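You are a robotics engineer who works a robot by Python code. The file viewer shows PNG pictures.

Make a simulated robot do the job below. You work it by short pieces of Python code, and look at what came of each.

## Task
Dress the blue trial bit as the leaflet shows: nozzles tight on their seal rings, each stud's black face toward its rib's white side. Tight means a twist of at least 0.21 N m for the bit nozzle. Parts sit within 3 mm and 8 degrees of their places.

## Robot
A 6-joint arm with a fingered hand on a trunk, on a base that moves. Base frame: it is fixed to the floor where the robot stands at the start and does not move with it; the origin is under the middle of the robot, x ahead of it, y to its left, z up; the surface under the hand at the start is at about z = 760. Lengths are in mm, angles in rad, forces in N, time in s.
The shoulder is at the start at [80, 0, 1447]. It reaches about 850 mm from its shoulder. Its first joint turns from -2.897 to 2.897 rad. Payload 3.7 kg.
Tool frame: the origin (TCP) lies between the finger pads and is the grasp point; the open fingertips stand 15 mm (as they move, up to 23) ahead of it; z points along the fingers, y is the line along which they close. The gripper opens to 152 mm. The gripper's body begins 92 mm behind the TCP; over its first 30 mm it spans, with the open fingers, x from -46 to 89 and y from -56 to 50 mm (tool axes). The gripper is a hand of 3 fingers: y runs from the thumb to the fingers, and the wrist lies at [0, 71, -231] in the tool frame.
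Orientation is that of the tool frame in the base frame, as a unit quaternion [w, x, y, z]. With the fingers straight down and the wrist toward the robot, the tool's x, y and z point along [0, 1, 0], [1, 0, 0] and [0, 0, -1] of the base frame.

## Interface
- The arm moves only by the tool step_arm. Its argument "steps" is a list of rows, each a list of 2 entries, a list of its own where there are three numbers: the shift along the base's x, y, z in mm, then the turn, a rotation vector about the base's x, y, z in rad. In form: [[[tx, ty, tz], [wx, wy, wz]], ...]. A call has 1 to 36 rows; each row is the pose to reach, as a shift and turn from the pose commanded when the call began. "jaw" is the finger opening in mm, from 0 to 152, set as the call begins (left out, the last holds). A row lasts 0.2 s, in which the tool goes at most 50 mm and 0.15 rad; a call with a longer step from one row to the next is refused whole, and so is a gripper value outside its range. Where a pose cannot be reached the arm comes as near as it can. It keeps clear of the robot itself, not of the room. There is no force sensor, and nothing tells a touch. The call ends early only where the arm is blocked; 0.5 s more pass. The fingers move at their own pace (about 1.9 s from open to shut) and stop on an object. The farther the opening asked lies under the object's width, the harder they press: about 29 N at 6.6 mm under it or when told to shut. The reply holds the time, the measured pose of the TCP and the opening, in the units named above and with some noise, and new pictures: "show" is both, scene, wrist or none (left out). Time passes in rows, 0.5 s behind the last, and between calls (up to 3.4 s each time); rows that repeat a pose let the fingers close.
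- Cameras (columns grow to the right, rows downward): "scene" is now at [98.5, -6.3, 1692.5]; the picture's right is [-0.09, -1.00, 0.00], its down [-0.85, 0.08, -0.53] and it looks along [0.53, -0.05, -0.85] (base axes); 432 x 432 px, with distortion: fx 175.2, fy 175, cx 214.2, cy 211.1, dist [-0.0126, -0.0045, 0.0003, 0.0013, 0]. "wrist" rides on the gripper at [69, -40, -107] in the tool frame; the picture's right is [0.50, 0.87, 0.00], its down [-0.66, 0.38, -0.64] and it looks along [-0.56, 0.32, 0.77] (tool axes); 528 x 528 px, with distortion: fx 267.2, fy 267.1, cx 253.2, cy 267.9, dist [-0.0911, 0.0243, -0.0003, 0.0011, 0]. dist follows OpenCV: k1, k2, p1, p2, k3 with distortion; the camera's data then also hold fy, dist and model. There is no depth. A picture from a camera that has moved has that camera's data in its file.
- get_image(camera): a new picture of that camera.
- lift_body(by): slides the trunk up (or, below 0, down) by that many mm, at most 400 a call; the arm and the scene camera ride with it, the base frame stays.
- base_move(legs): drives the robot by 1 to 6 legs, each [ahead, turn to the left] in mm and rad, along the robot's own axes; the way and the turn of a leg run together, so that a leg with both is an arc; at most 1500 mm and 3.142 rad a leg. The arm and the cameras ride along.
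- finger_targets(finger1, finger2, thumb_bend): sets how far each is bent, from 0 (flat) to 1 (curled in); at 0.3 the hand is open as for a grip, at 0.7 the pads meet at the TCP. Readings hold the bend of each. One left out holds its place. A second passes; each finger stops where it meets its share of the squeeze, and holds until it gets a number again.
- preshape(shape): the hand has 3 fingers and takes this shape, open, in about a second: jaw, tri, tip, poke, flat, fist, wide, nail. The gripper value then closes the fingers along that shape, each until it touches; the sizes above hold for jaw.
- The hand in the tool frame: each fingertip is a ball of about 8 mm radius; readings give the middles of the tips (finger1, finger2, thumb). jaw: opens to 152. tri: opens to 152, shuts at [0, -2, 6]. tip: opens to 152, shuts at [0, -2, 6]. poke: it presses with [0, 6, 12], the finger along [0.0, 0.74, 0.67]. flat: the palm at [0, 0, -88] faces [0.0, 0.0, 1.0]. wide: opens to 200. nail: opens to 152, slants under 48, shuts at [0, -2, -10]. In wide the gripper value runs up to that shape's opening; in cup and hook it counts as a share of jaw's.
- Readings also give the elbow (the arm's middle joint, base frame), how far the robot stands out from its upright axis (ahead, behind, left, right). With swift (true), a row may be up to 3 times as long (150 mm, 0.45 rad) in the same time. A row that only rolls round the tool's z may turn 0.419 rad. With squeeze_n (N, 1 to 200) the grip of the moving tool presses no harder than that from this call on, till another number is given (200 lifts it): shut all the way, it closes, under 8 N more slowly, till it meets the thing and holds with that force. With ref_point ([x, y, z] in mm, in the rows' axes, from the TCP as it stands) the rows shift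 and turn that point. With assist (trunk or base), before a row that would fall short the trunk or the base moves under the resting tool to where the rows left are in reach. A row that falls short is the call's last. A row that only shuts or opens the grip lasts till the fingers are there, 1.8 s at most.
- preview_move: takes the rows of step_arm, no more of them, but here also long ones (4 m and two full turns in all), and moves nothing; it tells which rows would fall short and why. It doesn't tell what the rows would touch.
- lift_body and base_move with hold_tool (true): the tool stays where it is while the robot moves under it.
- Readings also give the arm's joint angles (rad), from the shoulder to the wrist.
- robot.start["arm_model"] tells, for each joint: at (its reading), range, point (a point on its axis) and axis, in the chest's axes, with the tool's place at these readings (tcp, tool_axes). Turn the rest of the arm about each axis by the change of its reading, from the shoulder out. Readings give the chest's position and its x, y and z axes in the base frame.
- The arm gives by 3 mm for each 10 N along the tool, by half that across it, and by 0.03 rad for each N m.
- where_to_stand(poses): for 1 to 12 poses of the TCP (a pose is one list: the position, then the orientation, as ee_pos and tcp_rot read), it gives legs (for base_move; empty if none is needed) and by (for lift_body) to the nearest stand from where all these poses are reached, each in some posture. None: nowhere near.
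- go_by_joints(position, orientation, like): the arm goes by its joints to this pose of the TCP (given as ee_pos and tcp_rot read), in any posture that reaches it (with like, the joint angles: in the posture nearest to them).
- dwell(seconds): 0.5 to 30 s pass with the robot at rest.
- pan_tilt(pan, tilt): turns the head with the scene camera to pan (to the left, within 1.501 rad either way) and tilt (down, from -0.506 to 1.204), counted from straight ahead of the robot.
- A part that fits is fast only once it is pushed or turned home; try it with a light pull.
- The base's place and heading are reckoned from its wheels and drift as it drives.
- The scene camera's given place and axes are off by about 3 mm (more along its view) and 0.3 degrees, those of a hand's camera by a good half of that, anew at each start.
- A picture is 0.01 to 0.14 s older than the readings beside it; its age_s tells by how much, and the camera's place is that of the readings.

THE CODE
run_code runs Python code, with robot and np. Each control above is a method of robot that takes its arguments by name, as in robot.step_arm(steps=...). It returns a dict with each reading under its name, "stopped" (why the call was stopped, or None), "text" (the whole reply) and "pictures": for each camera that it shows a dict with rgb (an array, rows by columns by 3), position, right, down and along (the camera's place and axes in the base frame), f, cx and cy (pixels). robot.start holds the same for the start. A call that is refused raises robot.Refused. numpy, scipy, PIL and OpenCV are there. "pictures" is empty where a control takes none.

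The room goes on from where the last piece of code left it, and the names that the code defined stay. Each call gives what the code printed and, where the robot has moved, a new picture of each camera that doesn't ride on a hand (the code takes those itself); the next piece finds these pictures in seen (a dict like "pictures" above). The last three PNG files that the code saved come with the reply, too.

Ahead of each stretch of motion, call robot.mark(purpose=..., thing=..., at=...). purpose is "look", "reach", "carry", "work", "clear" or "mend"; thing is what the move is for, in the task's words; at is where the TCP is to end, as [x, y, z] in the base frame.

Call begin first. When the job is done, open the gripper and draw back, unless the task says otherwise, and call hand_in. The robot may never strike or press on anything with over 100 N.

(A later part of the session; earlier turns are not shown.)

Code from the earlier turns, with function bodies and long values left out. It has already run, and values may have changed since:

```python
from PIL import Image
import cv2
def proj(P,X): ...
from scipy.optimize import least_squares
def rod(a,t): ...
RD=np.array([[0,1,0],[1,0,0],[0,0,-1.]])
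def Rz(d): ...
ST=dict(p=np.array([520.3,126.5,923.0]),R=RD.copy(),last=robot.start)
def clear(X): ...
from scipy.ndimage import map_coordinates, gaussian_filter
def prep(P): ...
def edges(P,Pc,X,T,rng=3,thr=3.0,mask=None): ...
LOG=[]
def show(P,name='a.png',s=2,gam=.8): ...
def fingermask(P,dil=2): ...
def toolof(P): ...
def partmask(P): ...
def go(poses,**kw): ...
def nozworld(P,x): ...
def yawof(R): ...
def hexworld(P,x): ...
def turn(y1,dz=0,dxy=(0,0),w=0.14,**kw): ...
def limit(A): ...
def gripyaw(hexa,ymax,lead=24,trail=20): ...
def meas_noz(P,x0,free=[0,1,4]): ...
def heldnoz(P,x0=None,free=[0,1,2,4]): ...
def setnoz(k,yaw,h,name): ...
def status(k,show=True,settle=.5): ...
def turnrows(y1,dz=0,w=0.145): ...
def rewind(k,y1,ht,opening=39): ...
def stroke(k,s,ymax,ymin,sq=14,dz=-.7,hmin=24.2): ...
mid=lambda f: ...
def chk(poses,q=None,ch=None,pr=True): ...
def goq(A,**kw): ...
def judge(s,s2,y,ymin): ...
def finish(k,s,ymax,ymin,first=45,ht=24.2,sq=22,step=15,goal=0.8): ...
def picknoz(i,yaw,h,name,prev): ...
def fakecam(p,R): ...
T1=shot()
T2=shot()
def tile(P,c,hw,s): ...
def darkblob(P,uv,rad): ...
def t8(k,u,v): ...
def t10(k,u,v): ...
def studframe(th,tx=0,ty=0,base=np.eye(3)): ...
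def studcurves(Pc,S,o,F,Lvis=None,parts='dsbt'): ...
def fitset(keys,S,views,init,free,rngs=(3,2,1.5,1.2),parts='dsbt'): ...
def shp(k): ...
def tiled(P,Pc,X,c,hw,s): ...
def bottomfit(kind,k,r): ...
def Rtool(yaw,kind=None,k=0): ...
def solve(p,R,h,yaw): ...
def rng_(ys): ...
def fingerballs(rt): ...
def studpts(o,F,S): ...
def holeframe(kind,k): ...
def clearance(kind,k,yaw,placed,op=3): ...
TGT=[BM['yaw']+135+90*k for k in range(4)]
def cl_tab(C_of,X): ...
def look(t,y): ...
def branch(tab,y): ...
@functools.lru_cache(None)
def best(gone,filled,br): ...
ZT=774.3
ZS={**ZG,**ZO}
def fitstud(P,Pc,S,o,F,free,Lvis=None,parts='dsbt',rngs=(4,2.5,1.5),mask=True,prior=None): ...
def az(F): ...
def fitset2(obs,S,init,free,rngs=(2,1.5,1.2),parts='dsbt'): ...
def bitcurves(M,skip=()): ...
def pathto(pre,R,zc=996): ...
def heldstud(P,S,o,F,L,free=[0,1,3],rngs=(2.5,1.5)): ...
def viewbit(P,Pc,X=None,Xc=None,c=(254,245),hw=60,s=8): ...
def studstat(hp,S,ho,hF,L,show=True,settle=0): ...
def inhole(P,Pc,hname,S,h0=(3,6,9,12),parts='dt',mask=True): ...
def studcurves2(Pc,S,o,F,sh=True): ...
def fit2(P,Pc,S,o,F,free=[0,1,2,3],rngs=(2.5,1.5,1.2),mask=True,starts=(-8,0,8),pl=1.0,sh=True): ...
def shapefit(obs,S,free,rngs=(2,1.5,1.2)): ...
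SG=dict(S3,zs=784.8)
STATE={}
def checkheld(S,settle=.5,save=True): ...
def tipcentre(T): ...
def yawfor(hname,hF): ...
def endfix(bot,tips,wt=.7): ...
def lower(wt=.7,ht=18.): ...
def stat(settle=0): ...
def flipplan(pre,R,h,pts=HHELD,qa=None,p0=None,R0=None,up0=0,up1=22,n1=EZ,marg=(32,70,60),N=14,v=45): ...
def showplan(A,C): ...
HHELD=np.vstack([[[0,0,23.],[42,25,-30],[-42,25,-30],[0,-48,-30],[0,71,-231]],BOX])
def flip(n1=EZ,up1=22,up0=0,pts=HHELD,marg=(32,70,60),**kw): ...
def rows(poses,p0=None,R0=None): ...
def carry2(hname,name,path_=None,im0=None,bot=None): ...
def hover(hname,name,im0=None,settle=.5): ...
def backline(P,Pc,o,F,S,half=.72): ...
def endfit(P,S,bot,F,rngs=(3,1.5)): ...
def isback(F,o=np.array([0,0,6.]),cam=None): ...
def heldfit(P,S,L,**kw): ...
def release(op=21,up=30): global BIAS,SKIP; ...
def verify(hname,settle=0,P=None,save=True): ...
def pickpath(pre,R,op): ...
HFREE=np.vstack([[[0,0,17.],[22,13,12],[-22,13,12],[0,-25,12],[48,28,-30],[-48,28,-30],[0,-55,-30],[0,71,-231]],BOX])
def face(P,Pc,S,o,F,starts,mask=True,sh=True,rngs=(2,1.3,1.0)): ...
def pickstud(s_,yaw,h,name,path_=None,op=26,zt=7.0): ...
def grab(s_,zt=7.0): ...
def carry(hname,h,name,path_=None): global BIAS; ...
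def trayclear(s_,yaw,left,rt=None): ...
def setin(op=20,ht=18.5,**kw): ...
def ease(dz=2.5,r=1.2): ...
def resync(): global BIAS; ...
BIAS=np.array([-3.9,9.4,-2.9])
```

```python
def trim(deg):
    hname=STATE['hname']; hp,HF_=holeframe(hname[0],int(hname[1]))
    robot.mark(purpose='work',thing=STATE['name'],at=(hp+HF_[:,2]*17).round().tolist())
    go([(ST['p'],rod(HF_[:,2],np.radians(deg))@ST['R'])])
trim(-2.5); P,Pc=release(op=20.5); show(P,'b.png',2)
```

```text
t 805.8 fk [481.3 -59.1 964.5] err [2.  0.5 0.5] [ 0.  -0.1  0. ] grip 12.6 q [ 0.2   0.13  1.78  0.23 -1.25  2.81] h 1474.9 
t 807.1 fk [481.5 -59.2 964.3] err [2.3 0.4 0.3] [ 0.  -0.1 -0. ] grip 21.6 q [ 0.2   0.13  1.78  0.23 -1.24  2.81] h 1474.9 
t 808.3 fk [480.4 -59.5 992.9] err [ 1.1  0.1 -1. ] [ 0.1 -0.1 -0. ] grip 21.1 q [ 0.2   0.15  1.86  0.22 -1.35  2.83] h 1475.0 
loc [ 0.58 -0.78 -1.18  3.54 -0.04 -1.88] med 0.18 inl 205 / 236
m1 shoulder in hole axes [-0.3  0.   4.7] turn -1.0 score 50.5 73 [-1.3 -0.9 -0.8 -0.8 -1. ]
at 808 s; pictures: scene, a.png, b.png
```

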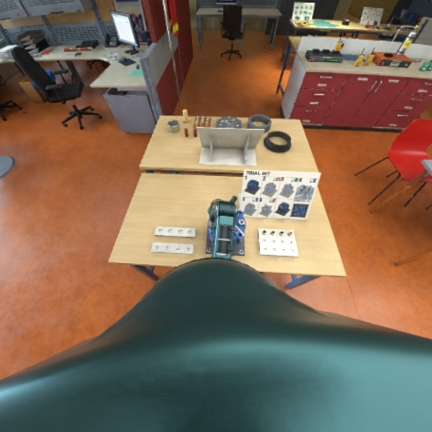

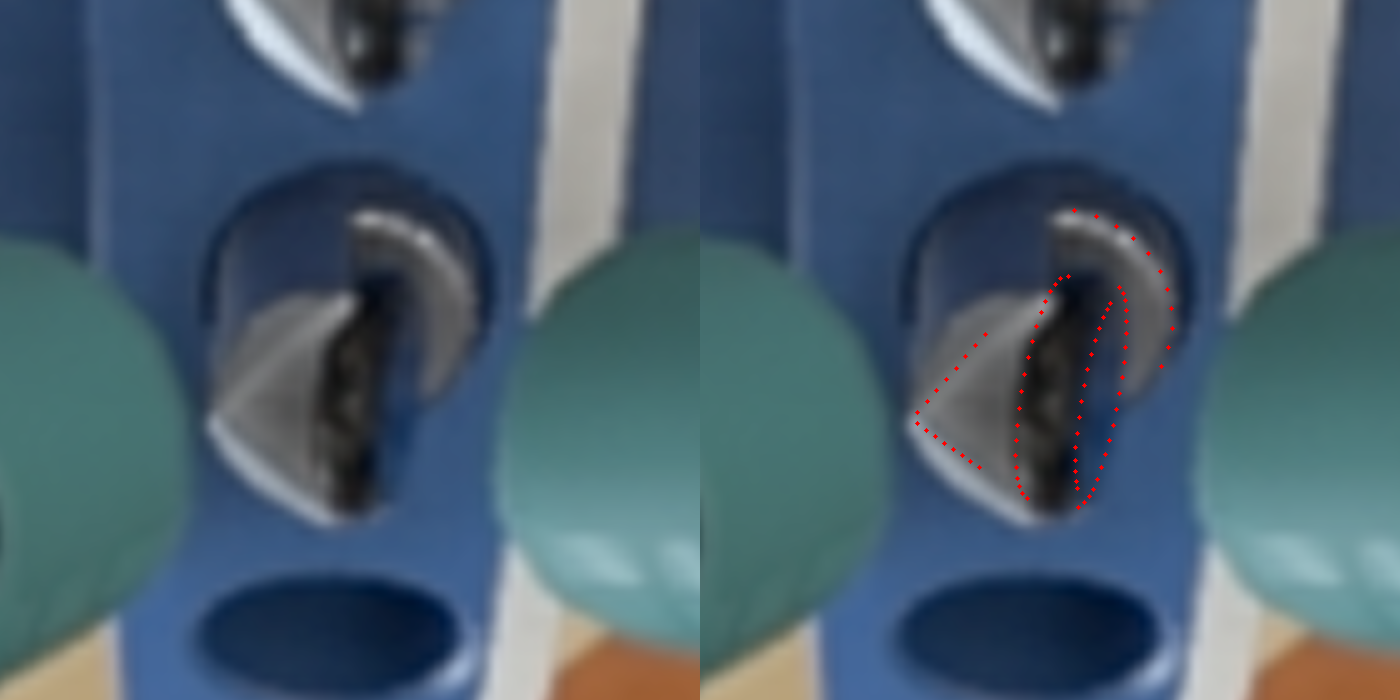

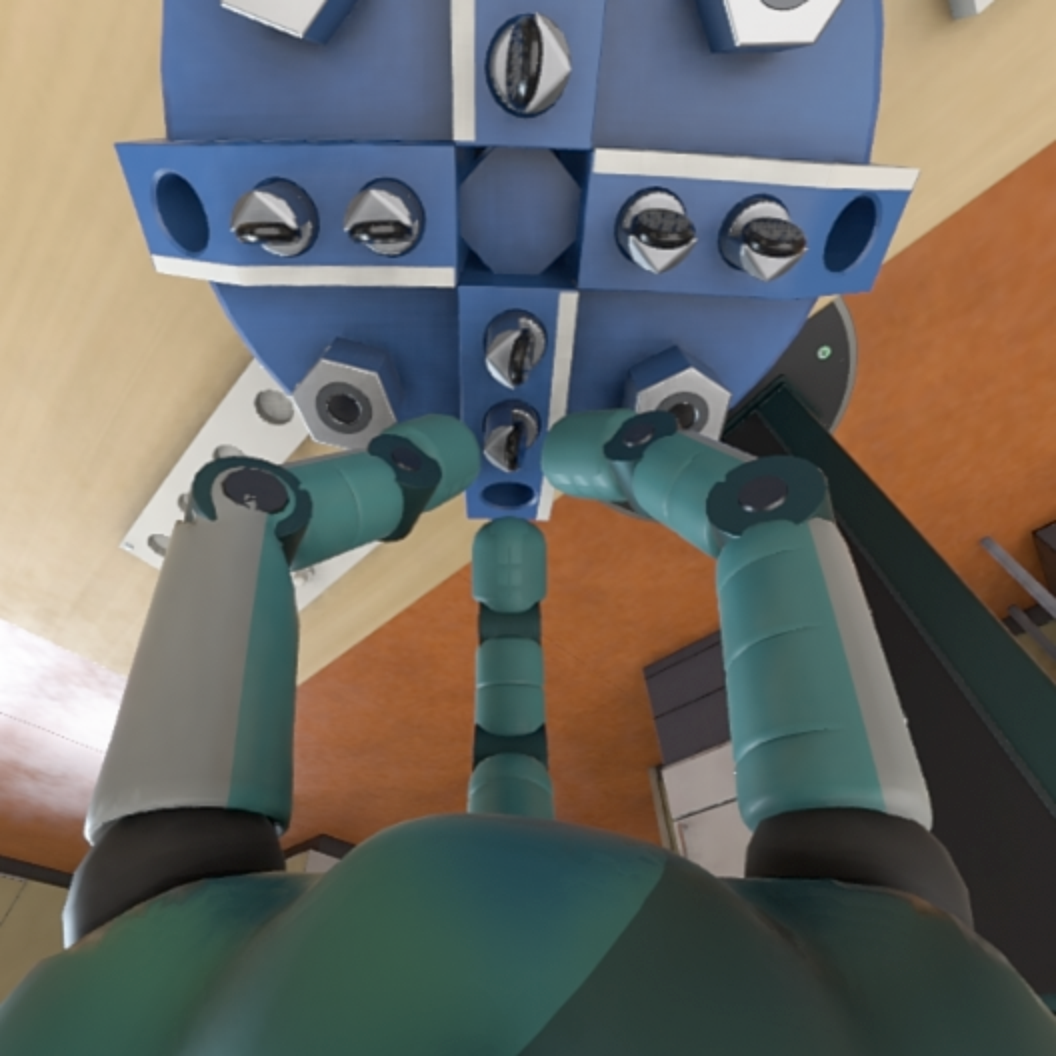

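```python
print(type(T1),type(T2), len(T2) if isinstance(T2,list) else list(T2.keys())[:5])
cands=[]
for i,P in enumerate(LOG):
    tp=toolof(P)[0]
    if tp[1]<-280 and i>=135:
        fm=fingermask(P,2); hm=partmask(P)
        for g in('g0','g1','g2','g3'):
            c=np.r_[ZS[g][:2],792]; dd=(c-P['position'])@P['along']
            if dd<20: continue
            uv=proj(P,c); r=13*267/dd
            if r<uv[0]<528-r and r<uv[1]<400-r:
                u,v=int(uv[0]),int(uv[1]); k=int(r); occ=fm[v-k:v+k,u-k:u+k].mean()
                if occ<.03 and dd<215: v_=P['position']-c; cands.append((g,i,round(dd),round((np.degrees(np.arctan2(v_[1],v_[0]))-ZS[g][2]+180)%360-180),round(np.degrees(np.arctan2(v_[2],np.hypot(*v_[:2]))))))
print(len(cands)); print(sorted(cands))
```

```text
<class 'dict'> <class 'dict'> ['position', 'right', 'down', 'along', 'f']
59
[('g0', 136, 212, 51, 49), ('g0', 167, 142, 113, 37), ('g0', 168, 142, 114, 37), ('g0', 169, 141, 114, 37), ('g0', 175, 210, -1, 39), ('g0', 176, 185, -1, 32), ('g0', 191, 129, 134, 64), ('g0', 192, 105, 134, 59), ('g0', 193, 106, 134, 59), ('g0', 198, 182, 86, 37), ('g0', 199, 160, 87, 31), ('g0', 200, 159, 86, 31), ('g1', 136, 206, 16, 54), ('g1', 156, 192, 50, 30), ('g1', 157, 192, 50, 30), ('g1', 158, 192, 50, 30), ('g1', 159, 194, 50, 30), ('g1', 160, 195, 50, 30), ('g1', 161, 195, 50, 30), ('g1', 166, 146, 101, 56), ('g1', 183, 190, -12, 31), ('g1', 184, 190, -12, 31), ('g1', 191, 126, 166, 76), ('g1', 192, 102, 168, 74), ('g1', 193, 103, 168, 73), ('g1', 198, 154, 64, 46), ('g1', 199, 132, 64, 39), ('g1', 200, 131, 64, 39), ('g2', 136, 201, -17, 55), ('g2', 148, 145, -41, 36), ('g2', 149, 146, -41, 36), ('g2', 150, 145, -41, 36), ('g2', 166, 129, 103, 72), ('g2', 167, 107, 106, 67), ('g2', 168, 107, 107, 67), ('g2',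 169, 107, 107, 67), ('g2', 191, 123, -137, 69), ('g2', 192, 99, -135, 63), ('g2', 193, 100, -136, 64), ('g2', 198, 126, 40, 56), ('g2', 199, 104, 41, 50), ('g2', 200, 103, 40, 50), ('g3', 136, 196, -51, 52), ('g3', 137, 210, -6, 39), ('g3', 138, 187, -6, 32), ('g3', 139, 185, -6, 32), ('g3', 155, 184, -2, 48), ('g3', 156, 158, -2, 40), ('g3', 157, 159, -2, 40), ('g3', 158, 159, -2, 40), ('g3', 159, 161, -2, 40), ('g3', 160, 161, -2, 40), ('g3', 161, 161, -2, 40), ('g3', 166, 111, -177, 82), ('g3', 167, 90, -176, 79), ('g3', 168, 90, -175, 78), ('g3', 169, 90, -175, 78), ('g3', 191, 120, -131, 54), ('g3', 201, 190, -4, 77)]
at 808 s; pictures: none, as the robot has not moved
```

```python
sel=[('g0',175),('g0',198),('g0',167),('g1',156),('g1',198),('g1',199),('g1',166),('g2',148),('g2',198),('g2',199),('g2',167),('g3',155),('g3',156),('g3',167)]
k=9.6/7.9; S1={a:(b*k if a not in('rake','zs') else b) for a,b in SG.items()}; S1['zs']=784.5; S1['R']=9.6
obs=[]; ims=[]
for g,i in sel:
    P=LOG[i]; c=np.r_[ZS[g][:2],S1['zs']]; F=Rz(ZS[g][2])
    o,F,x,e,n,X=fitstud(P,P,S1,c,F,[0,1],S1['zs']-ZT,parts='db',rngs=(6,3,1.5))
    o,F,x,sc_,n,X,al=fit2(P,P,S1,o,F,[0,1,3],starts=(-4,0,4),pl=.2); print(g,i,(o-c).round(1),az(F).round(1),sc_,n)
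    obs.append([P,P,o,Rz(ZS[g][2]),g]); dd=(c-P['position'])@P['along']; hw=int(round(19*267/dd)); ims.append(cv2.resize(tiled(P,P,X,proj(P,o+[0,0,3]),hw,8),(360,360),interpolation=cv2.INTER_AREA))
ims+=[ims[0]*0]
Image.fromarray(np.vstack([np.hstack(ims[j*5:j*5+5]) for j in range(3)])).save('a.png')
```

```text
g0 175 [ 2.4 -1.4  0. ] 154.7 32.2 56
g0 198 [1.2 0.5 0. ] 147.3 35.8 47
g0 167 [2.1 1.6 0. ] 147.6 28.1 32
g1 156 [ 3. -0.  0.] 169.1 36.7 54
g1 198 [1.7 0.7 0. ] 170.1 46.0 61
g1 199 [2.7 0.4 0. ] 170.1 38.8 53
g1 166 [0.5 0.6 0. ] 161.1 33.6 42
g2 148 [0.8 0.1 0. ] 189.2 45.5 59
g2 198 [1.6 0.9 0. ] 176.8 45.9 65
g2 199 [2.4 0.2 0. ] 176.3 41.4 58
g2 167 [0.9 0.3 0. ] 179.6 32.5 50
g3 155 [ 2.2 -0.2  0. ] 200.6 47.3 67
g3 156 [4.3 0.2 0. ] 192.4 35.4 57
g3 167 [ 1.  -0.9  0. ] 194.8 29.1 39
at 808 s; pictures: a.png
```

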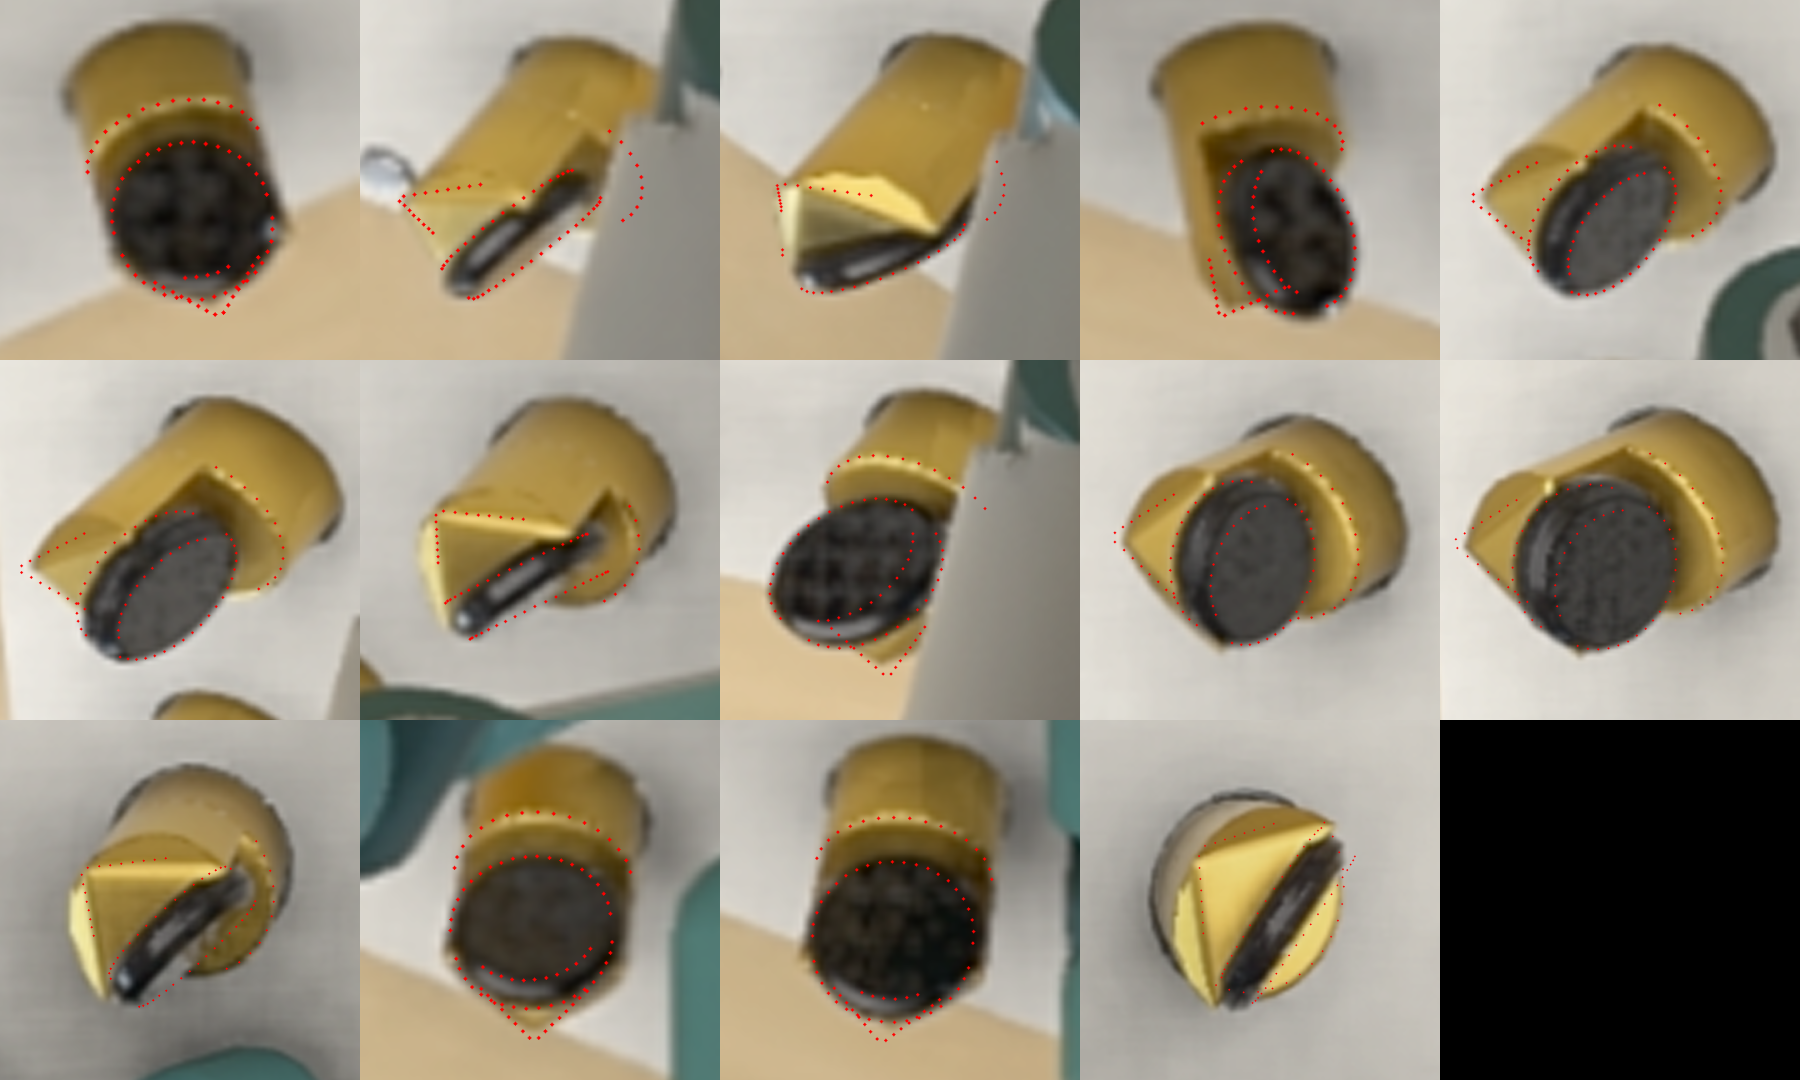

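```python
sel=[('g0',175),('g0',176),('g0',191),('g0',192),('g1',156),('g1',198),('g1',199),('g1',166),('g1',183),('g1',191),('g2',198),('g2',199),('g2',167),('g2',166),('g2',191),('g3',155),('g3',156),('g3',167),('g3',166),('g3',191)]
VW=[(g,LOG[i]) for g,i in sel]+[(g,T2) for g in('g0','g1','g2','g3')]
GS=['g0','g1','g2','g3']; free=['rake','ox','zc','rd','td','Rs','az','tw','rf','tz','zs','R']
def gcur(x,j):
    S=dict(S1,**dict(zip(free,x))); S['ax']=S['R']; n=len(free); g,P=VW[j]; k=GS.index(g); v=x[n+3*k:n+3*k+3]; s=x[n+12+2*j:n+12+2*j+2]
    o=np.r_[v[:2]+s,S['zs']]; F=Rz(v[2]); X,T,vis=studcurves2(P,S,o,F)
    X2,T2_=studcurves(P,S,o,F,S['zs']-ZT,'c'); return np.vstack([X,X2]),np.vstack([T,T2_]),np.r_[vis,np.ones(len(X2),bool)]
S1.update(zs=783.3,td=3.6,az=14.2)
x=np.r_[[S1[k] for k in free],np.concatenate([ZS[g]+[1,0,0] for g in GS]),np.zeros(2*len(VW))]
from scipy.sparse import lil_matrix
for rng in(3,2,1.5,1.2):
    E=[]
    for j,(g,P) in enumerate(VW):
        X,T,vis=gcur(x,j); e=edges(P,P,X,T,rng,3,fingermask(P,1)); E.append((e[0],e[1],e[2]&vis))
    n=len(free); f=lambda x:np.r_[np.concatenate([((proj(VW[j][1],gcur(x,j)[0])-e[0])*e[1]).sum(1)[e[2]] for j,e in enumerate(E)]),x[n+12:]*1.5]
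    m=sum(e[2].sum() for e in E); J=lil_matrix((m+2*len(VW),len(x))); a=0
    for j,e in enumerate(E):
        b=a+e[2].sum(); k=GS.index(VW[j][0]); J[a:b,:n]=1; J[a:b,n+3*k:n+3*k+3]=1; J[a:b,n+12+2*j:n+14+2*j]=1; a=b
    for j in range(2*len(VW)): J[m+j,n+12+j]=1
    r=least_squares(f,x,loss='cauchy',f_scale=.5,max_nfev=12,jac_sparsity=J); x=r.x
    print(rng,np.median(np.abs(r.fun)).round(2),dict(zip(free,x[:n].round(2).tolist())),x[n:n+12].round(1))
ims=[]
for j,(g,P) in enumerate(VW):
    X,T,vis=gcur(x,j); c=np.r_[ZS[g][:2],787]; dd=(c-P['position'])@P['along']; hw=int(round(19*267/dd)); ims.append(cv2.resize(tiled(P,P,X[vis],proj(P,c),hw,8),(300,300),interpolation=cv2.INTER_AREA))
Image.fromarray(np.vstack([np.hstack(ims[j*6:j*6+6]) for j in range(4)])).save('a.png'); xg=x.copy()
```

```text
3 0.8 {'rake': 15.07, 'ox': 1.69, 'zc': 9.89, 'rd': 8.48, 'td': 3.4, 'Rs': 9.34, 'az': 14.55, 'tw': 5.77, 'rf': 7.26, 'tz': -2.78, 'zs': 784.3, 'R': 9.77} [ 508.  -334.1  155.5  500.1 -383.5  171.2  492.  -432.6  180.7  483.9 -482.   192.5]
2 0.54 {'rake': 14.84, 'ox': 1.51, 'zc': 9.44, 'rd': 8.35, 'td': 3.44, 'Rs': 9.23, 'az': 14.54, 'tw': 5.54, 'rf': 7.21, 'tz': -2.65, 'zs': 784.95, 'R': 9.96} [ 507.8 -334.1  155.4  500.1 -383.5  171.1  491.9 -432.7  180.7  483.9 -482.   192.7]
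1.5 0.45 {'rake': 14.88, 'ox': 1.41, 'zc': 9.35, 'rd': 8.25, 'td': 3.51, 'Rs': 9.23, 'az': 14.44, 'tw': 5.46, 'rf': 7.2, 'tz': -2.58, 'zs': 785.16, 'R': 10.01} [ 507.8 -334.2  155.4  500.  -383.5  171.1  491.8 -432.7  180.7  483.9 -482.   192.8]
1.2 0.33 {'rake': 14.92, 'ox': 1.37, 'zc': 9.32, 'rd': 8.2, 'td': 3.55, 'Rs': 9.22, 'az': 14.4, 'tw': 5.48, 'rf': 7.21, 'tz': -2.52, 'zs': 785.23, 'R': 10.05} [ 507.7 -334.2  155.4  500.  -383.5  171.   491.7 -432.7  180.7  483.8 -482.   192.8]
at 808 s; pictures: a.png
```

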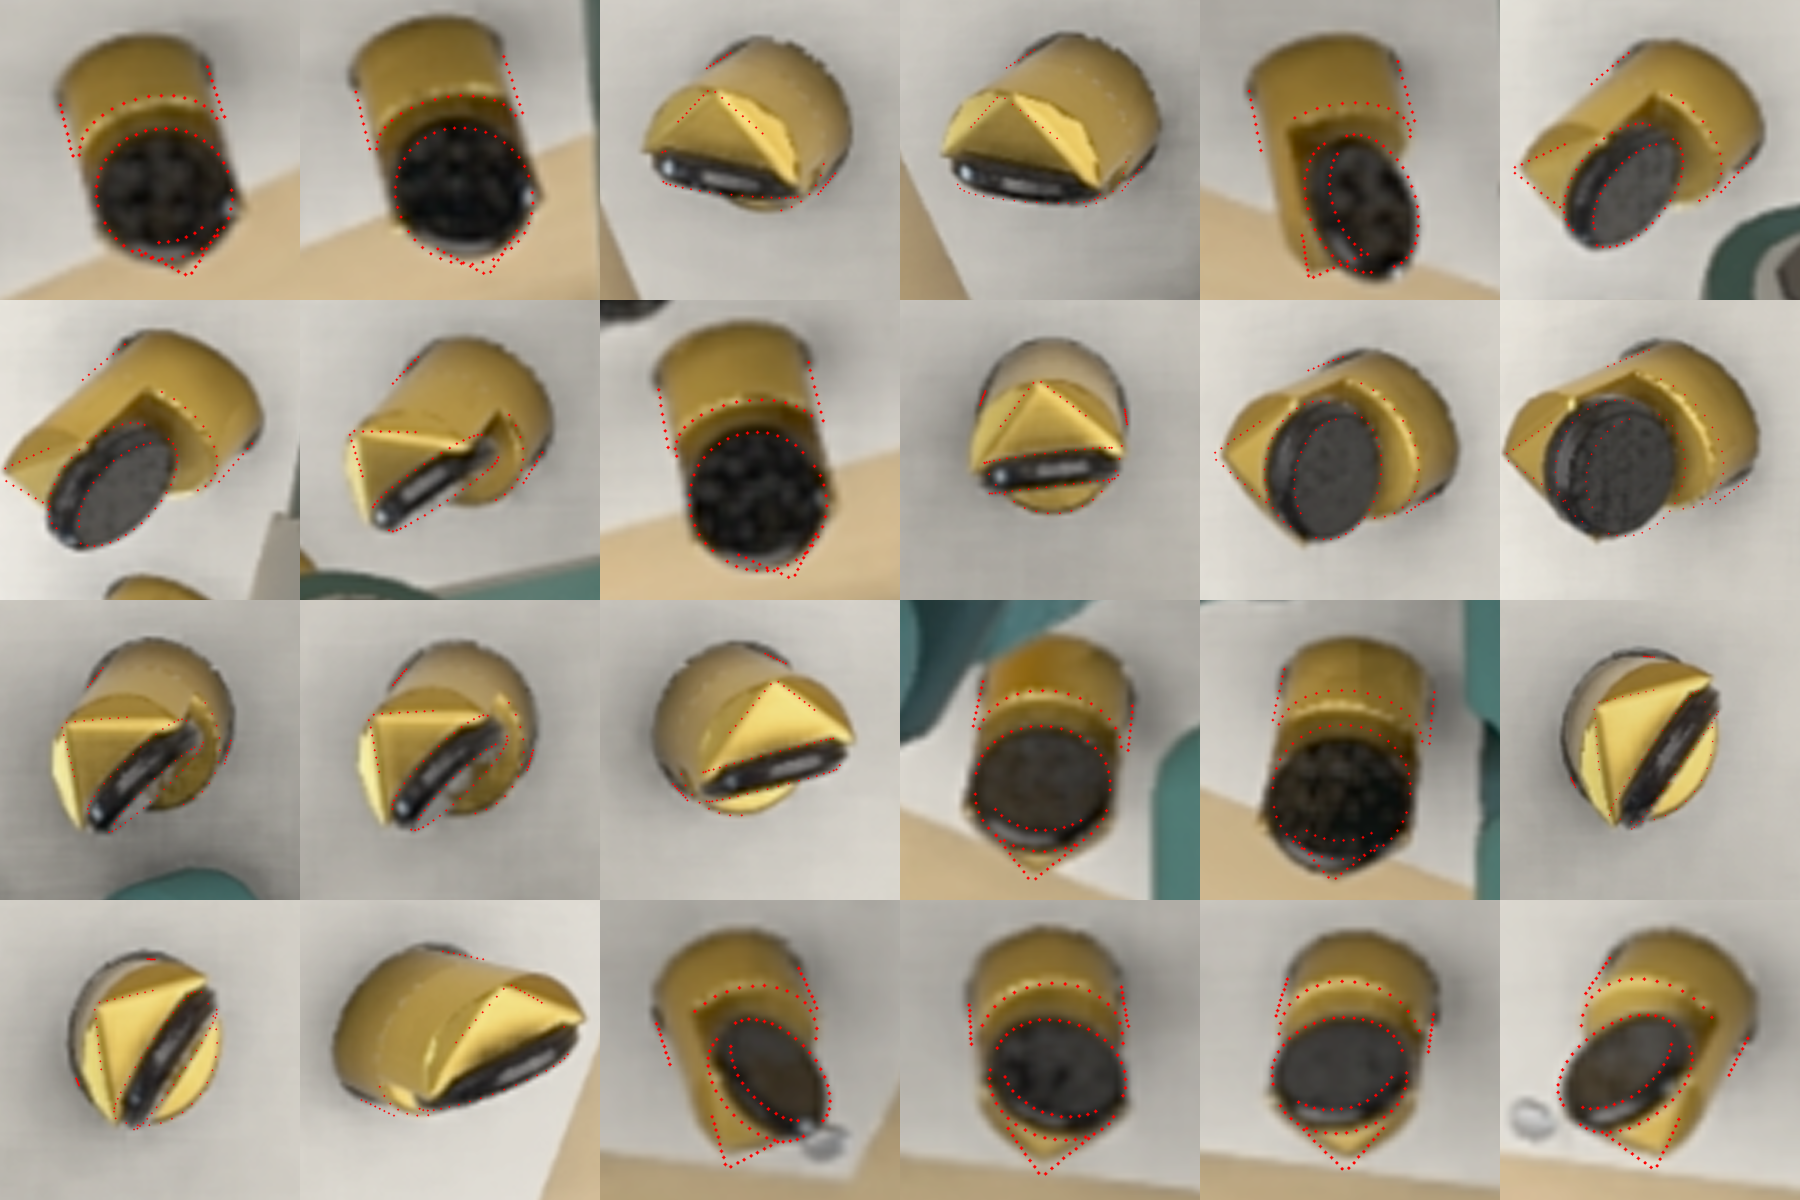

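```python
free=['rake','ox','zc','rd','td','Rs','az','tw','rf','tz','zs','ax']; S1['R']=9.5; n=len(free)
def gcur(x,j):
    S=dict(S1,**dict(zip(free,x))); g,P=VW[j]; k=GS.index(g); v=x[n+3*k:n+3*k+3]; s=x[n+12+2*j:n+12+2*j+2]
    return studcurves2(P,S,np.r_[v[:2]+s,S['zs']],Rz(v[2]))
x=xg.copy(); x[11]=9.4
for rng in(3,3,2,2,1.5,1.5,1.2,1.2):
    E=[]
    for j,(g,P) in enumerate(VW):
        X,T,vis=gcur(x,j); e=edges(P,P,X,T,rng,3,fingermask(P,1)); E.append((e[0],e[1],e[2]&vis))
    res=lambda x,j:((proj(VW[j][1],gcur(x,j)[0])-E[j][0])*E[j][1]).sum(1)[E[j][2]]
    for it in range(3):
        H=np.zeros((len(x),len(x))); b=np.zeros(len(x)); al=[]
        for j in range(len(VW)):
            k=GS.index(VW[j][0]); idx=list(range(n))+list(range(n+3*k,n+3*k+3))+[n+12+2*j,n+13+2*j]; r0=res(x,j); al.append(r0)
            J=np.array([(res(x+np.eye(len(x))[i]*.01,j)-r0)/.01 for i in idx]).T; w=1/(1+(r0/(.3*rng))**2)
            H[np.ix_(idx,idx)]+=J.T@(J*w[:,None]); b[idx]+=J.T@(w*r0)
        H[n+12:,n+12:]+=np.eye(2*len(VW))*2; b[n+12:]+=2*x[n+12:]; x=x-np.linalg.solve(H+np.eye(len(x))*.02,b)
    print(rng,np.median(np.abs(np.concatenate(al))).round(2),dict(zip(free,x[:n].round(2).tolist())),x[n:n+12].round(1))
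ims=[]
for j,(g,P) in enumerate(VW):
    X,T,vis=gcur(x,j); c=np.r_[ZS[g][:2],787]; dd=(c-P['position'])@P['along']; hw=int(round(19*267/dd)); ims.append(cv2.resize(tiled(P,P,X[vis],proj(P,c),hw,6),(300,300),interpolation=cv2.INTER_AREA))
Image.fromarray(np.vstack([np.hstack(ims[j*6:j*6+6]) for j in range(4)])).save('a.png'); xg2=x.copy()
```

```text
3 0.44 {'rake': 14.79, 'ox': 1.25, 'zc': 8.44, 'rd': 8.39, 'td': 3.32, 'Rs': 9.02, 'az': 12.64, 'tw': 5.84, 'rf': 7.4, 'tz': -0.7, 'zs': 786.23, 'ax': 9.82} [ 507.2 -334.1  151.9  499.8 -383.4  169.   491.5 -432.7  180.4  483.8 -482.   194.7]
3 0.42 {'rake': 14.79, 'ox': 1.41, 'zc': 8.38, 'rd': 8.44, 'td': 3.29, 'Rs': 9.12, 'az': 12.32, 'tw': 5.94, 'rf': 7.5, 'tz': -0.33, 'zs': 786.41, 'ax': 9.63} [ 507.2 -334.1  151.3  499.9 -383.5  168.7  491.8 -432.6  180.   484.2 -481.9  195.1]
2 0.35 {'rake': 15.25, 'ox': 1.44, 'zc': 8.39, 'rd': 8.41, 'td': 3.29, 'Rs': 9.11, 'az': 12.3, 'tw': 6.03, 'rf': 7.42, 'tz': -0.21, 'zs': 786.45, 'ax': 9.63} [ 507.3 -334.1  151.6  499.9 -383.5  168.8  491.9 -432.7  180.1  484.2 -481.9  195.3]
2 0.33 {'rake': 15.19, 'ox': 1.44, 'zc': 8.39, 'rd': 8.39, 'td': 3.35, 'Rs': 9.09, 'az': 12.31, 'tw': 6.05, 'rf': 7.44, 'tz': -0.19, 'zs': 786.46, 'ax': 9.64} [ 507.3 -334.1  151.4  499.9 -383.5  168.7  491.9 -432.7  180.1  484.2 -481.9  195.5]
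1.5 0.27 {'rake': 15.16, 'ox': 1.51, 'zc': 8.35, 'rd': 8.37, 'td': 3.41, 'Rs': 9.13, 'az': 12.22, 'tw': 6.02, 'rf': 7.42, 'tz': -0.17, 'zs': 786.51, 'ax': 9.63} [ 507.4 -334.1  150.6  499.9 -383.6  169.1  491.9 -432.7  180.2  484.2 -481.9  195.7]
1.5 0.26 {'rake': 15.12, 'ox': 1.52, 'zc': 8.34, 'rd': 8.35, 'td': 3.45, 'Rs': 9.15, 'az': 12.18, 'tw': 6.0, 'rf': 7.42, 'tz': -0.13, 'zs': 786.52, 'ax': 9.64} [ 507.4 -334.1  149.5  499.9 -383.6  169.2  492.  -432.7  180.3  484.2 -481.9  195.8]
1.2 0.24 {'rake': 15.1, 'ox': 1.6, 'zc': 8.29, 'rd': 8.34, 'td': 3.49, 'Rs': 9.19, 'az': 12.08, 'tw': 5.97, 'rf': 7.42, 'tz': -0.04, 'zs': 786.58, 'ax': 9.59} [ 507.5 -334.2  149.4  500.  -383.6  169.3  492.  -432.7  180.4  484.3 -481.9  195.8]
1.2 0.23 {'rake': 15.11, 'ox': 1.63, 'zc': 8.27, 'rd': 8.33, 'td': 3.5, 'Rs': 9.21, 'az': 12.03, 'tw': 5.93, 'rf': 7.41, 'tz': 0.04, 'zs': 786.6, 'ax': 9.59} [ 507.6 -334.2  149.3  500.  -383.6  169.4  492.1 -432.7  180.5  484.3 -481.9  195.9]
at 808 s; pictures: a.png
```

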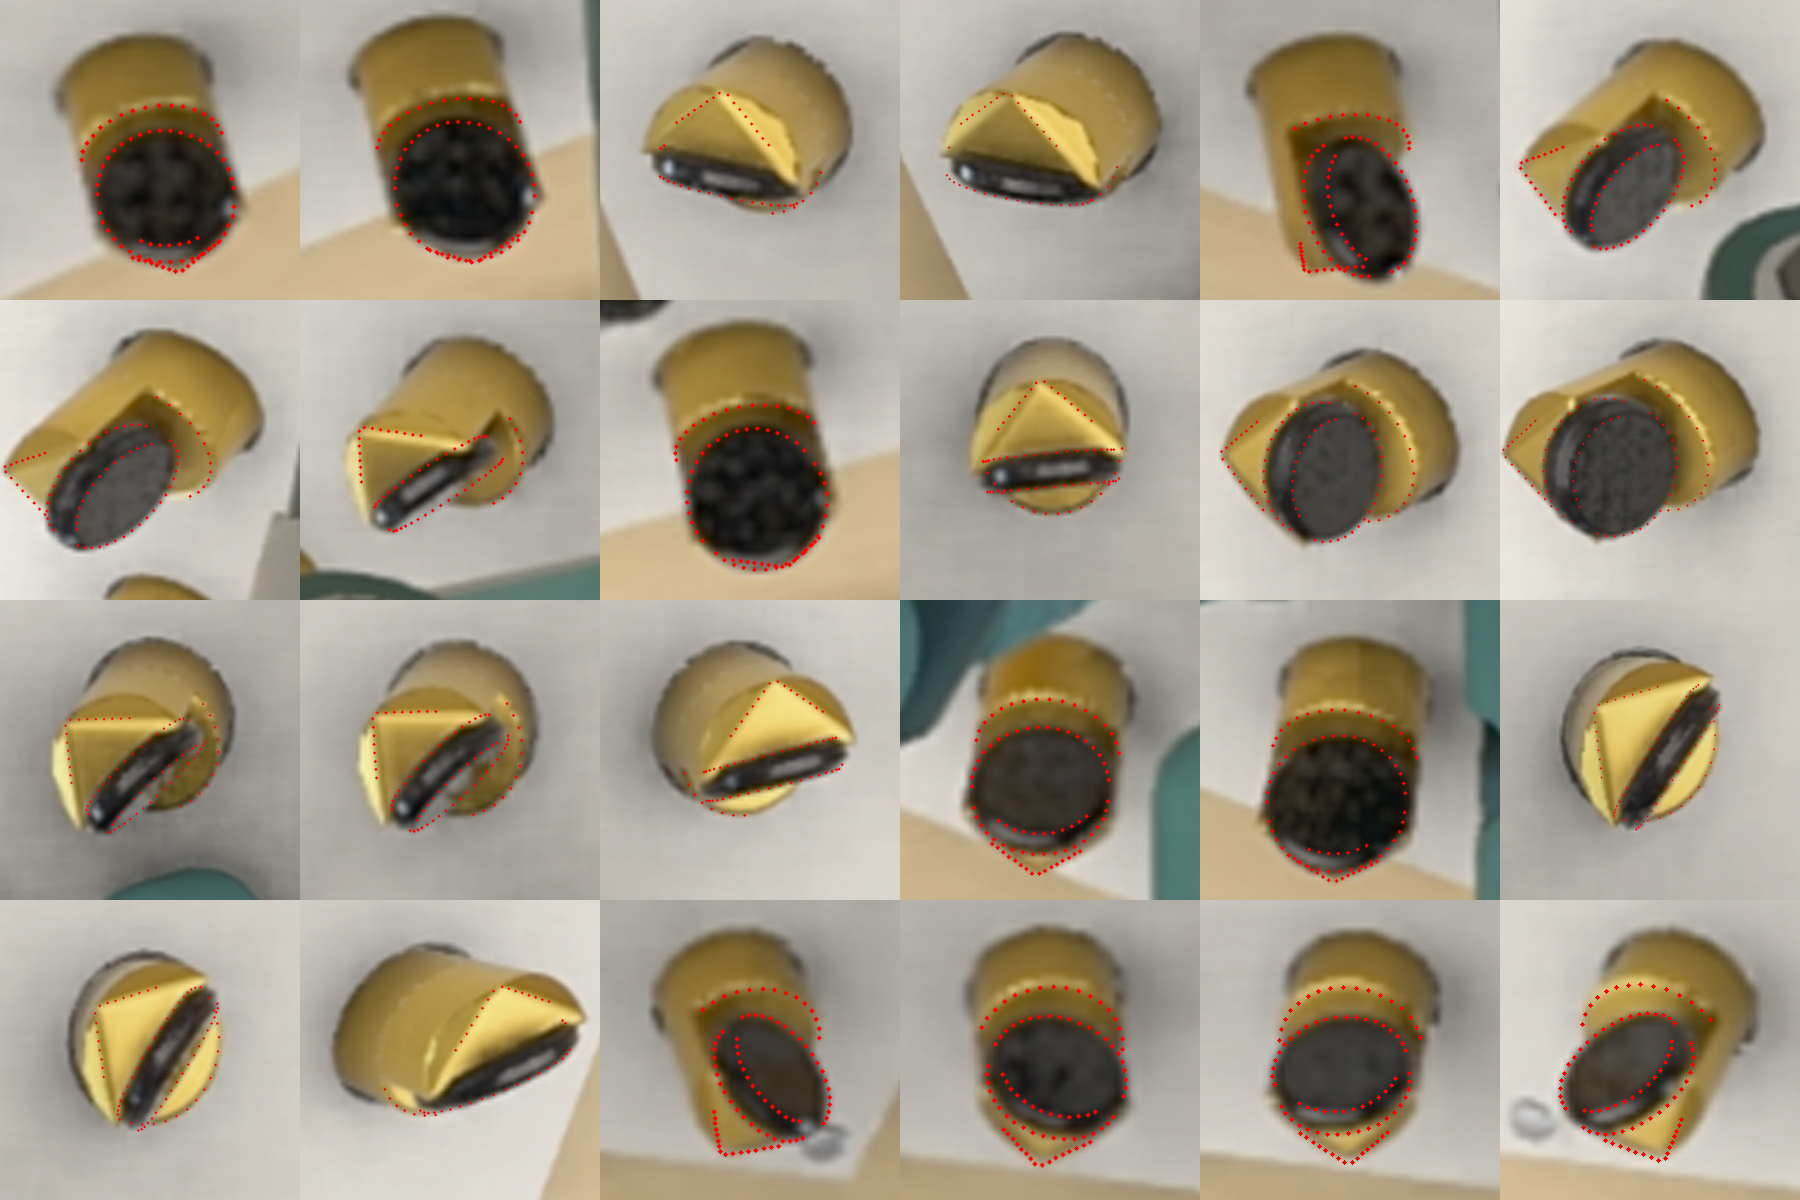

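```python
SO=dict(S1,**dict(zip(free,xg2[:12]))); SO['Rb']=10.5; SO['R']=9.5; LO=SO['zs']-767.0; print(LO)
def backline(P,Pc,o,F,S,half=.72):
    L=prep(P).mean(2); ex,ey,ez=F.T; c=o-1.15*ex+11.8*ez; th=0.
    for it,rng in enumerate((3.2,1.5,1.2)):
        F_=F@Rz(th); ys=np.linspace(-1,1,25)*S['rd']*half; xs=np.arange(-rng,rng+.01,.05)
        X=c+ys[:,None,None]*F_[:,1]+xs[None,:,None]*F_[:,0]; uv=proj(Pc,X.reshape(-1,3)).reshape(len(ys),len(xs),2)
        pr=map_coordinates(L,[uv[...,1],uv[...,0]],order=3); g=pr[:,:-12]-pr[:,12:]; i=g.argmax(1); xe=xs[6:-6][i]
        r=least_squares(lambda k:k[0]+k[1]*ys-xe,[np.median(xe),0],loss='cauchy',f_scale=.2)
        c=c+F_[:,0]*r.x[0]; th-=np.degrees(np.arctan(r.x[1]))
    F_=F@Rz(th); return F_,c,np.median(np.abs(r.fun)),c+ys[:,None]*F_[:,1]
for k,g in enumerate(GS): ZS[g]=xg2[12+3*k:15+3*k].copy()
for g,ii in(('g0',(191,192,193)),('g1',(191,192,193)),('g2',(191,192,193,166)),('g3',(166,167,168,169,191))):
    o=np.r_[ZS[g][:2],SO['zs']]; rs=[backline(LOG[i],LOG[i],o,Rz(ZS[g][2]),SO) for i in ii]; print(g,ZS[g][2].round(1),[(az(r[0]).round(1),r[2].round(2),((r[1]-o)@r[0][:,0]).round(1)) for r in rs])
ALLG=['i0','i1','i2','i3','m0','m1','m2','m3']
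for hn,ys in(('o0',range(190,225,5)),('o1',range(100,215,10)),('o2',range(100,240,10)),('o3',list(range(90,150,5))+list(range(175,220,5)))):
    k=int(hn[1]); hp,HF_=holeframe('o',k); out=[]
    for y in ys:
        R=Rtool(y,'o',k); C=clear(hp+HF_[:,2]*17+HHELD[1:]@R.T).min(0); out.append((y,round(float(clearance('o',k,y,ALLG))),int(C[1])))
    print(hn,hp.round(),out)
```

```text
19.604414695031096
g0 149.3 [(np.float64(151.9), np.float64(0.15), np.float64(1.4)), (np.float64(152.2), np.float64(0.2), np.float64(1.4)), (np.float64(153.5), np.float64(0.15), np.float64(2.0))]
g1 169.4 [(np.float64(171.0), np.float64(0.05), np.float64(-1.5)), (np.float64(169.8), np.float64(0.05), np.float64(1.3)), (np.float64(169.9), np.float64(0.1), np.float64(1.7))]
g2 180.5 [(np.float64(181.0), np.float64(0.0), np.float64(-1.3)), (np.float64(181.3), np.float64(0.05), np.float64(-1.5)), (np.float64(180.9), np.float64(0.05), np.float64(-1.2)), (np.float64(181.2), np.float64(0.15), np.float64(-1.4))]
g3 195.9 [(np.float64(195.9), np.float64(0.1), np.float64(-0.9)), (np.float64(195.7), np.float64(0.05), np.float64(-1.3)), (np.float64(195.8), np.float64(0.05), np.float64(-2.2)), (np.float64(195.8), np.float64(0.05), np.float64(-2.1)), (np.float64(196.2), np.float64(0.05), np.float64(-1.0))]
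o0 [587. -54. 941.] [(190, 4, 151), (195, 6, 152), (200, 8, 155), (205, 10, 158), (210, 12, 163), (215, 14, 169), (220, 13, 173)]
o1 [461. -33. 941.] [(100, 3, 317), (110, 0, 313), (120, -4, 310), (130, -5, 308), (140, -2, 307), (150, 2, 307), (160, 6, 308), (170, 10, 310), (180, 13, 313), (190, 14, 317), (200, 10, 321), (210, 7, 321)]
o2 [ 441. -159.  941.] [(100, -6, 276), (110, -4, 271), (120, 0, 268), (130, 4, 265), (140, 8, 263), (150, 12, 262), (160, 13, 262), (170, 9, 263), (180, 5, 265), (190, 2, 269), (200, -1, 270), (210, -6, 268), (220, -6, 269), (230, -4, 271)]
o3 [ 567. -180.  941.] [(90, 1, 114), (95, 4, 110), (100, 6, 108), (105, 8, 105), (110, 10, 103), (115, 11, 102), (120, 13, 101), (125, 15, 101), (130, 14, 101), (135, 12, 102), (140, 10, 103), (145, 8, 105), (175, -2, 102), (180, -4, 96), (185, -5, 90), (190, -5, 85), (195, -4, 80), (200, -3, 77), (205, -1, 73), (210, 1, 71), (215, 4, 70)]
at 808 s; pictures: none, as the robot has not moved
```

```python
for g,t in zip(GS,(152,170,181,195.8)): ZS[g][2]=t
left=list(GS)
for g,hn,ys,hs,hps in(('g0','o0',(222,228,233),(1220,1250,1280),(1300,1350,1400)),('g3','o1',(170,175,180),(1160,1190,1220),(1300,1350,1400)),('g1','o3',(229,233,237),(1140,1170,1200),(1220,1250,1280)),('g2','o2',(48,52,56),(1110,1140,1170),(1300,1350,1400))):
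    k=int(hn[1]); hp,HF_=holeframe('o',k)
    for y in ys:
        yp=(TGT[k]-ZS[g][2]+y)%360; R=Rtool(yp,'o',k)
        f=lambda p,R,h,y:(lambda r:-1 if r[0] is None else round(float(min(r[1],r[0][2]-.3)),2))(solve(p,R,h,y))
        print(g,hn,y,round(yp),'tray',trayclear(g,y,left),'bit',round(float(clearance('o',k,yp,ALLG)),1),'pick',[(h,min(f(np.r_[ZS[g][:2],z],Rz(y)@RD,h,y) for z in(791,826))) for h in hs],'place',[(h,min(f(hp+HF_[:,2]*z,R,h,yp) for z in(16,55))) for h in hps])
    left.remove(g)
```

```text
g0 o0 222 196 tray -1.4 bit 6.6 pick [(1220, 0.24), (1250, 0.31), (1280, 0.36)] place [(1300, 0.2), (1350, 0.19), (1400, 0.18)]
g0 o0 228 202 tray 2.7 bit 8.9 pick [(1220, 0.2), (1250, 0.27), (1280, 0.24)] place [(1300, 0.23), (1350, 0.28), (1400, 0.28)]
g0 o0 233 207 tray 6.4 bit 10.8 pick [(1220, 0.16), (1250, 0.24), (1280, -1)] place [(1300, 0.21), (1350, 0.34), (1400, 0.36)]
g3 o1 170 190 tray 7.8 bit 14.1 pick [(1160, 0.38), (1190, 0.25), (1220, -1)] place [(1300, 0.08), (1350, 0.1), (1400, 0.03)]
g3 o1 175 195 tray 10.3 bit 12.2 pick [(1160, 0.31), (1190, 0.13), (1220, -1)] place [(1300, 0.08), (1350, 0.17), (1400, 0.14)]
g3 o1 180 200 tray 12.9 bit 10.3 pick [(1160, 0.21), (1190, -1), (1220, -1)] place [(1300, 0.08), (1350, 0.17), (1400, 0.24)]
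g1 o3 229 95 tray 4.0 bit 3.8 pick [(1140, 0.09), (1170, 0.16), (1200, 0.22)] place [(1220, 0.02), (1250, 0.08), (1280, 0.16)]
g1 o3 233 99 tray 6.7 bit 5.4 pick [(1140, 0.07), (1170, 0.14), (1200, -1)] place [(1220, 0.03), (1250, 0.09), (1280, 0.16)]
g1 o3 237 103 tray 9.4 bit 7.0 pick [(1140, 0.05), (1170, 0.12), (1200, -1)] place [(1220, 0.04), (1250, 0.1), (1280, 0.17)]
g2 o2 48 173 tray 99.0 bit 7.7 pick [(1110, 0.2), (1140, -1), (1170, -1)] place [(1300, -1), (1350, 0.13), (1400, 0.28)]
g2 o2 52 177 tray 99.0 bit 6.2 pick [(1110, 0.23), (1140, 0.19), (1170, -1)] place [(1300, 0.05), (1350, 0.2), (1400, 0.35)]
g2 o2 56 181 tray 99.0 bit 4.7 pick [(1110, 0.25), (1140, 0.29), (1170, 0.13)] place [(1300, 0.11), (1350, 0.27), (1400, 0.42)]
at 808 s; pictures: none, as the robot has not moved
```

```python
mins=[]
for g,y in(('g0',231),('g3',174),('g1',233),('g2',54)):
    C=np.min([clear(np.r_[ZS[g][:2],z]+HFREE@(Rz(y)@RD).T).min(0) for z in range(791,1100,15)],0); print(g,C.round()); mins.append(C[:2].min())
assert min(mins)>40
resync()
pickstud('g0',231,1250,'gold stud 1',zt=5.3)
```

```text
g0 [43. 63. -1.]
g3 [216.  76.  -1.]
g1 [93. 63. -1.]
g2 [130.  75.  -1.]
ik 0.0 0.19 clear [ 37.  58.  58.  59.  60.  77.  97. 111. 119. 121.] 198.0
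t 810.8 fk [ 510.  -334.2 1052.5] err [2.4 0.  1.2] [0.2 0.1 0. ] grip 30.1 q [ 0.79  0.87  0.84  0.71 -1.75  1.58] h 1475.0 
t 813.8 lift: chest 1475.0 -> 1250.9 pos [510.7, -333.8, 827.8] err [3.1 0.4 1.6] None
stud [ 508.  -333.7  786.6] face 150.4 (tray fit 152.0) 60 back move [ -1.8   1.7 -35.6]
t 816.0 fk [ 508.  -332.2  791.9] err [2.2 0.3 1.4] [ 0.  -0.  -0.1] grip 30.3 q [ 0.79  0.86  0.71  0.7  -1.64  1.49] h 1251.0 
left [ 0.4 -0.9 -0. ] face 150.3 60 tips [[19.8, 11.3, 6.9], [-20.3, 10.8, 6.3], [-0.4, -23.3, 5.9]]
t 816.7 fk [ 507.9 -332.1  791.9] err [2.1 0.4 1.4] [ 0.1  0.1 -0.1] grip 18.0 q [ 0.79  0.86  0.71  0.7  -1.64  1.49] h 1251.0 
held [1.7 1.2 4.7] face 151.2 60 tips [[15.5, 8.6, 5.8], [-13.0, 6.3, 6.0], [-0.3, -14.7, 6.3]] grip 16.1
at 817 s; pictures: scene, a.png
```

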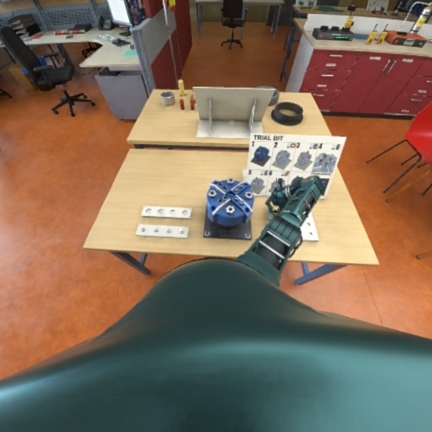

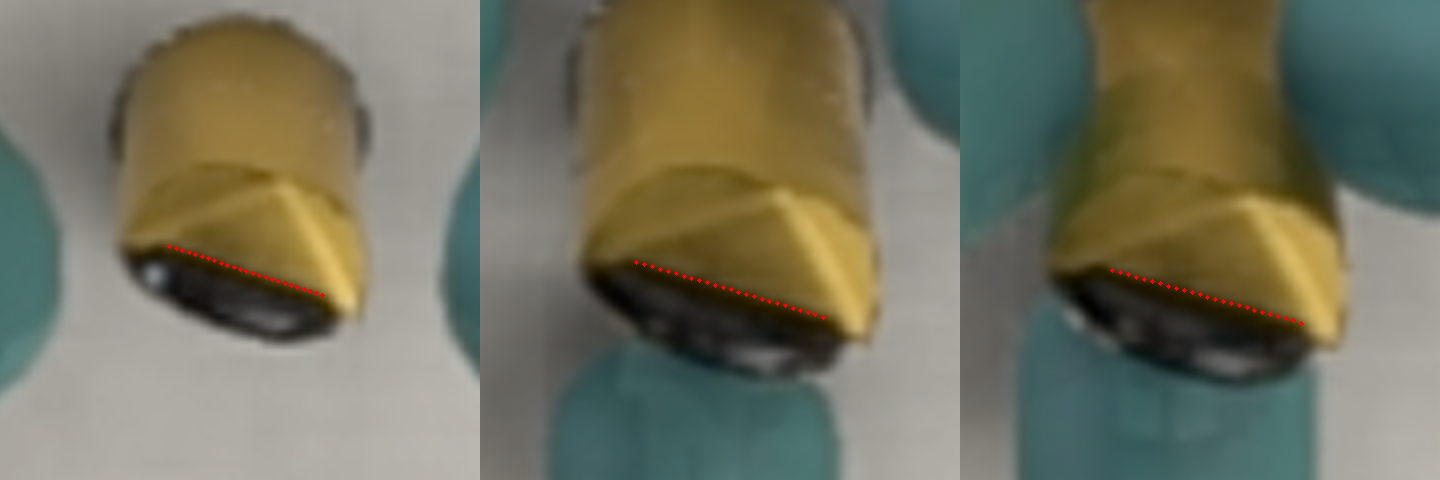

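```python
carry('o0',1370,'gold stud 1',flip(n1=holeframe('o',0)[1][:,2],up1=30))
```

```text
t 819.2 lift: chest 1250.9 -> 1369.3 pos [507.2, -331.1, 909.4] err [ 1.4  1.4 -0.3] None
  shank end offset (side, toward camera) [-0.79 -0.4 ] 0.14 16
  held (back view) [0.5 0.3 4.7] line [ 1.9  0.  -7.1] 0.05 turned 359.8 end [ 0.6  0.9 24.3]
place yaw after lift, at grip, from tray [205.6 205.5 204.7]
rows 12 min clear [ 33.  89. 204.] end [ 44.  45.  30.  11.  -7. -15. -18.] max tilt 26
t 822.1 fk [599.8 -45.  967.9] err [1.8 0.1 0.2] [ 0.  -0.   0.2] grip 16.8 q [ 0.02  0.86  0.96  0.04 -1.57  2.66] h 1369.3 
loc [ 0.11  0.92 -1.21 -6.52 -2.83  1.02] med 0.2 inl 147 / 200
  shank end offset (side, toward camera) [-0.84  0.16] 0.05 16
  held (back view) [0.5 0.3 4.7] line [ 1.7  0.1 -7.1] 0.05 turned 1.2 end [ 1.   0.8 24.3]
end to hole [-4.1 -0.9 -4.3] in hole axes [ 1.7  1.5 -5.6] turn 1.2 vis-cmd [ 2.1 -0.1 -1.3] tool tilt in hole axes [-0.6  0.1]
at 823 s; pictures: scene, a.png
```

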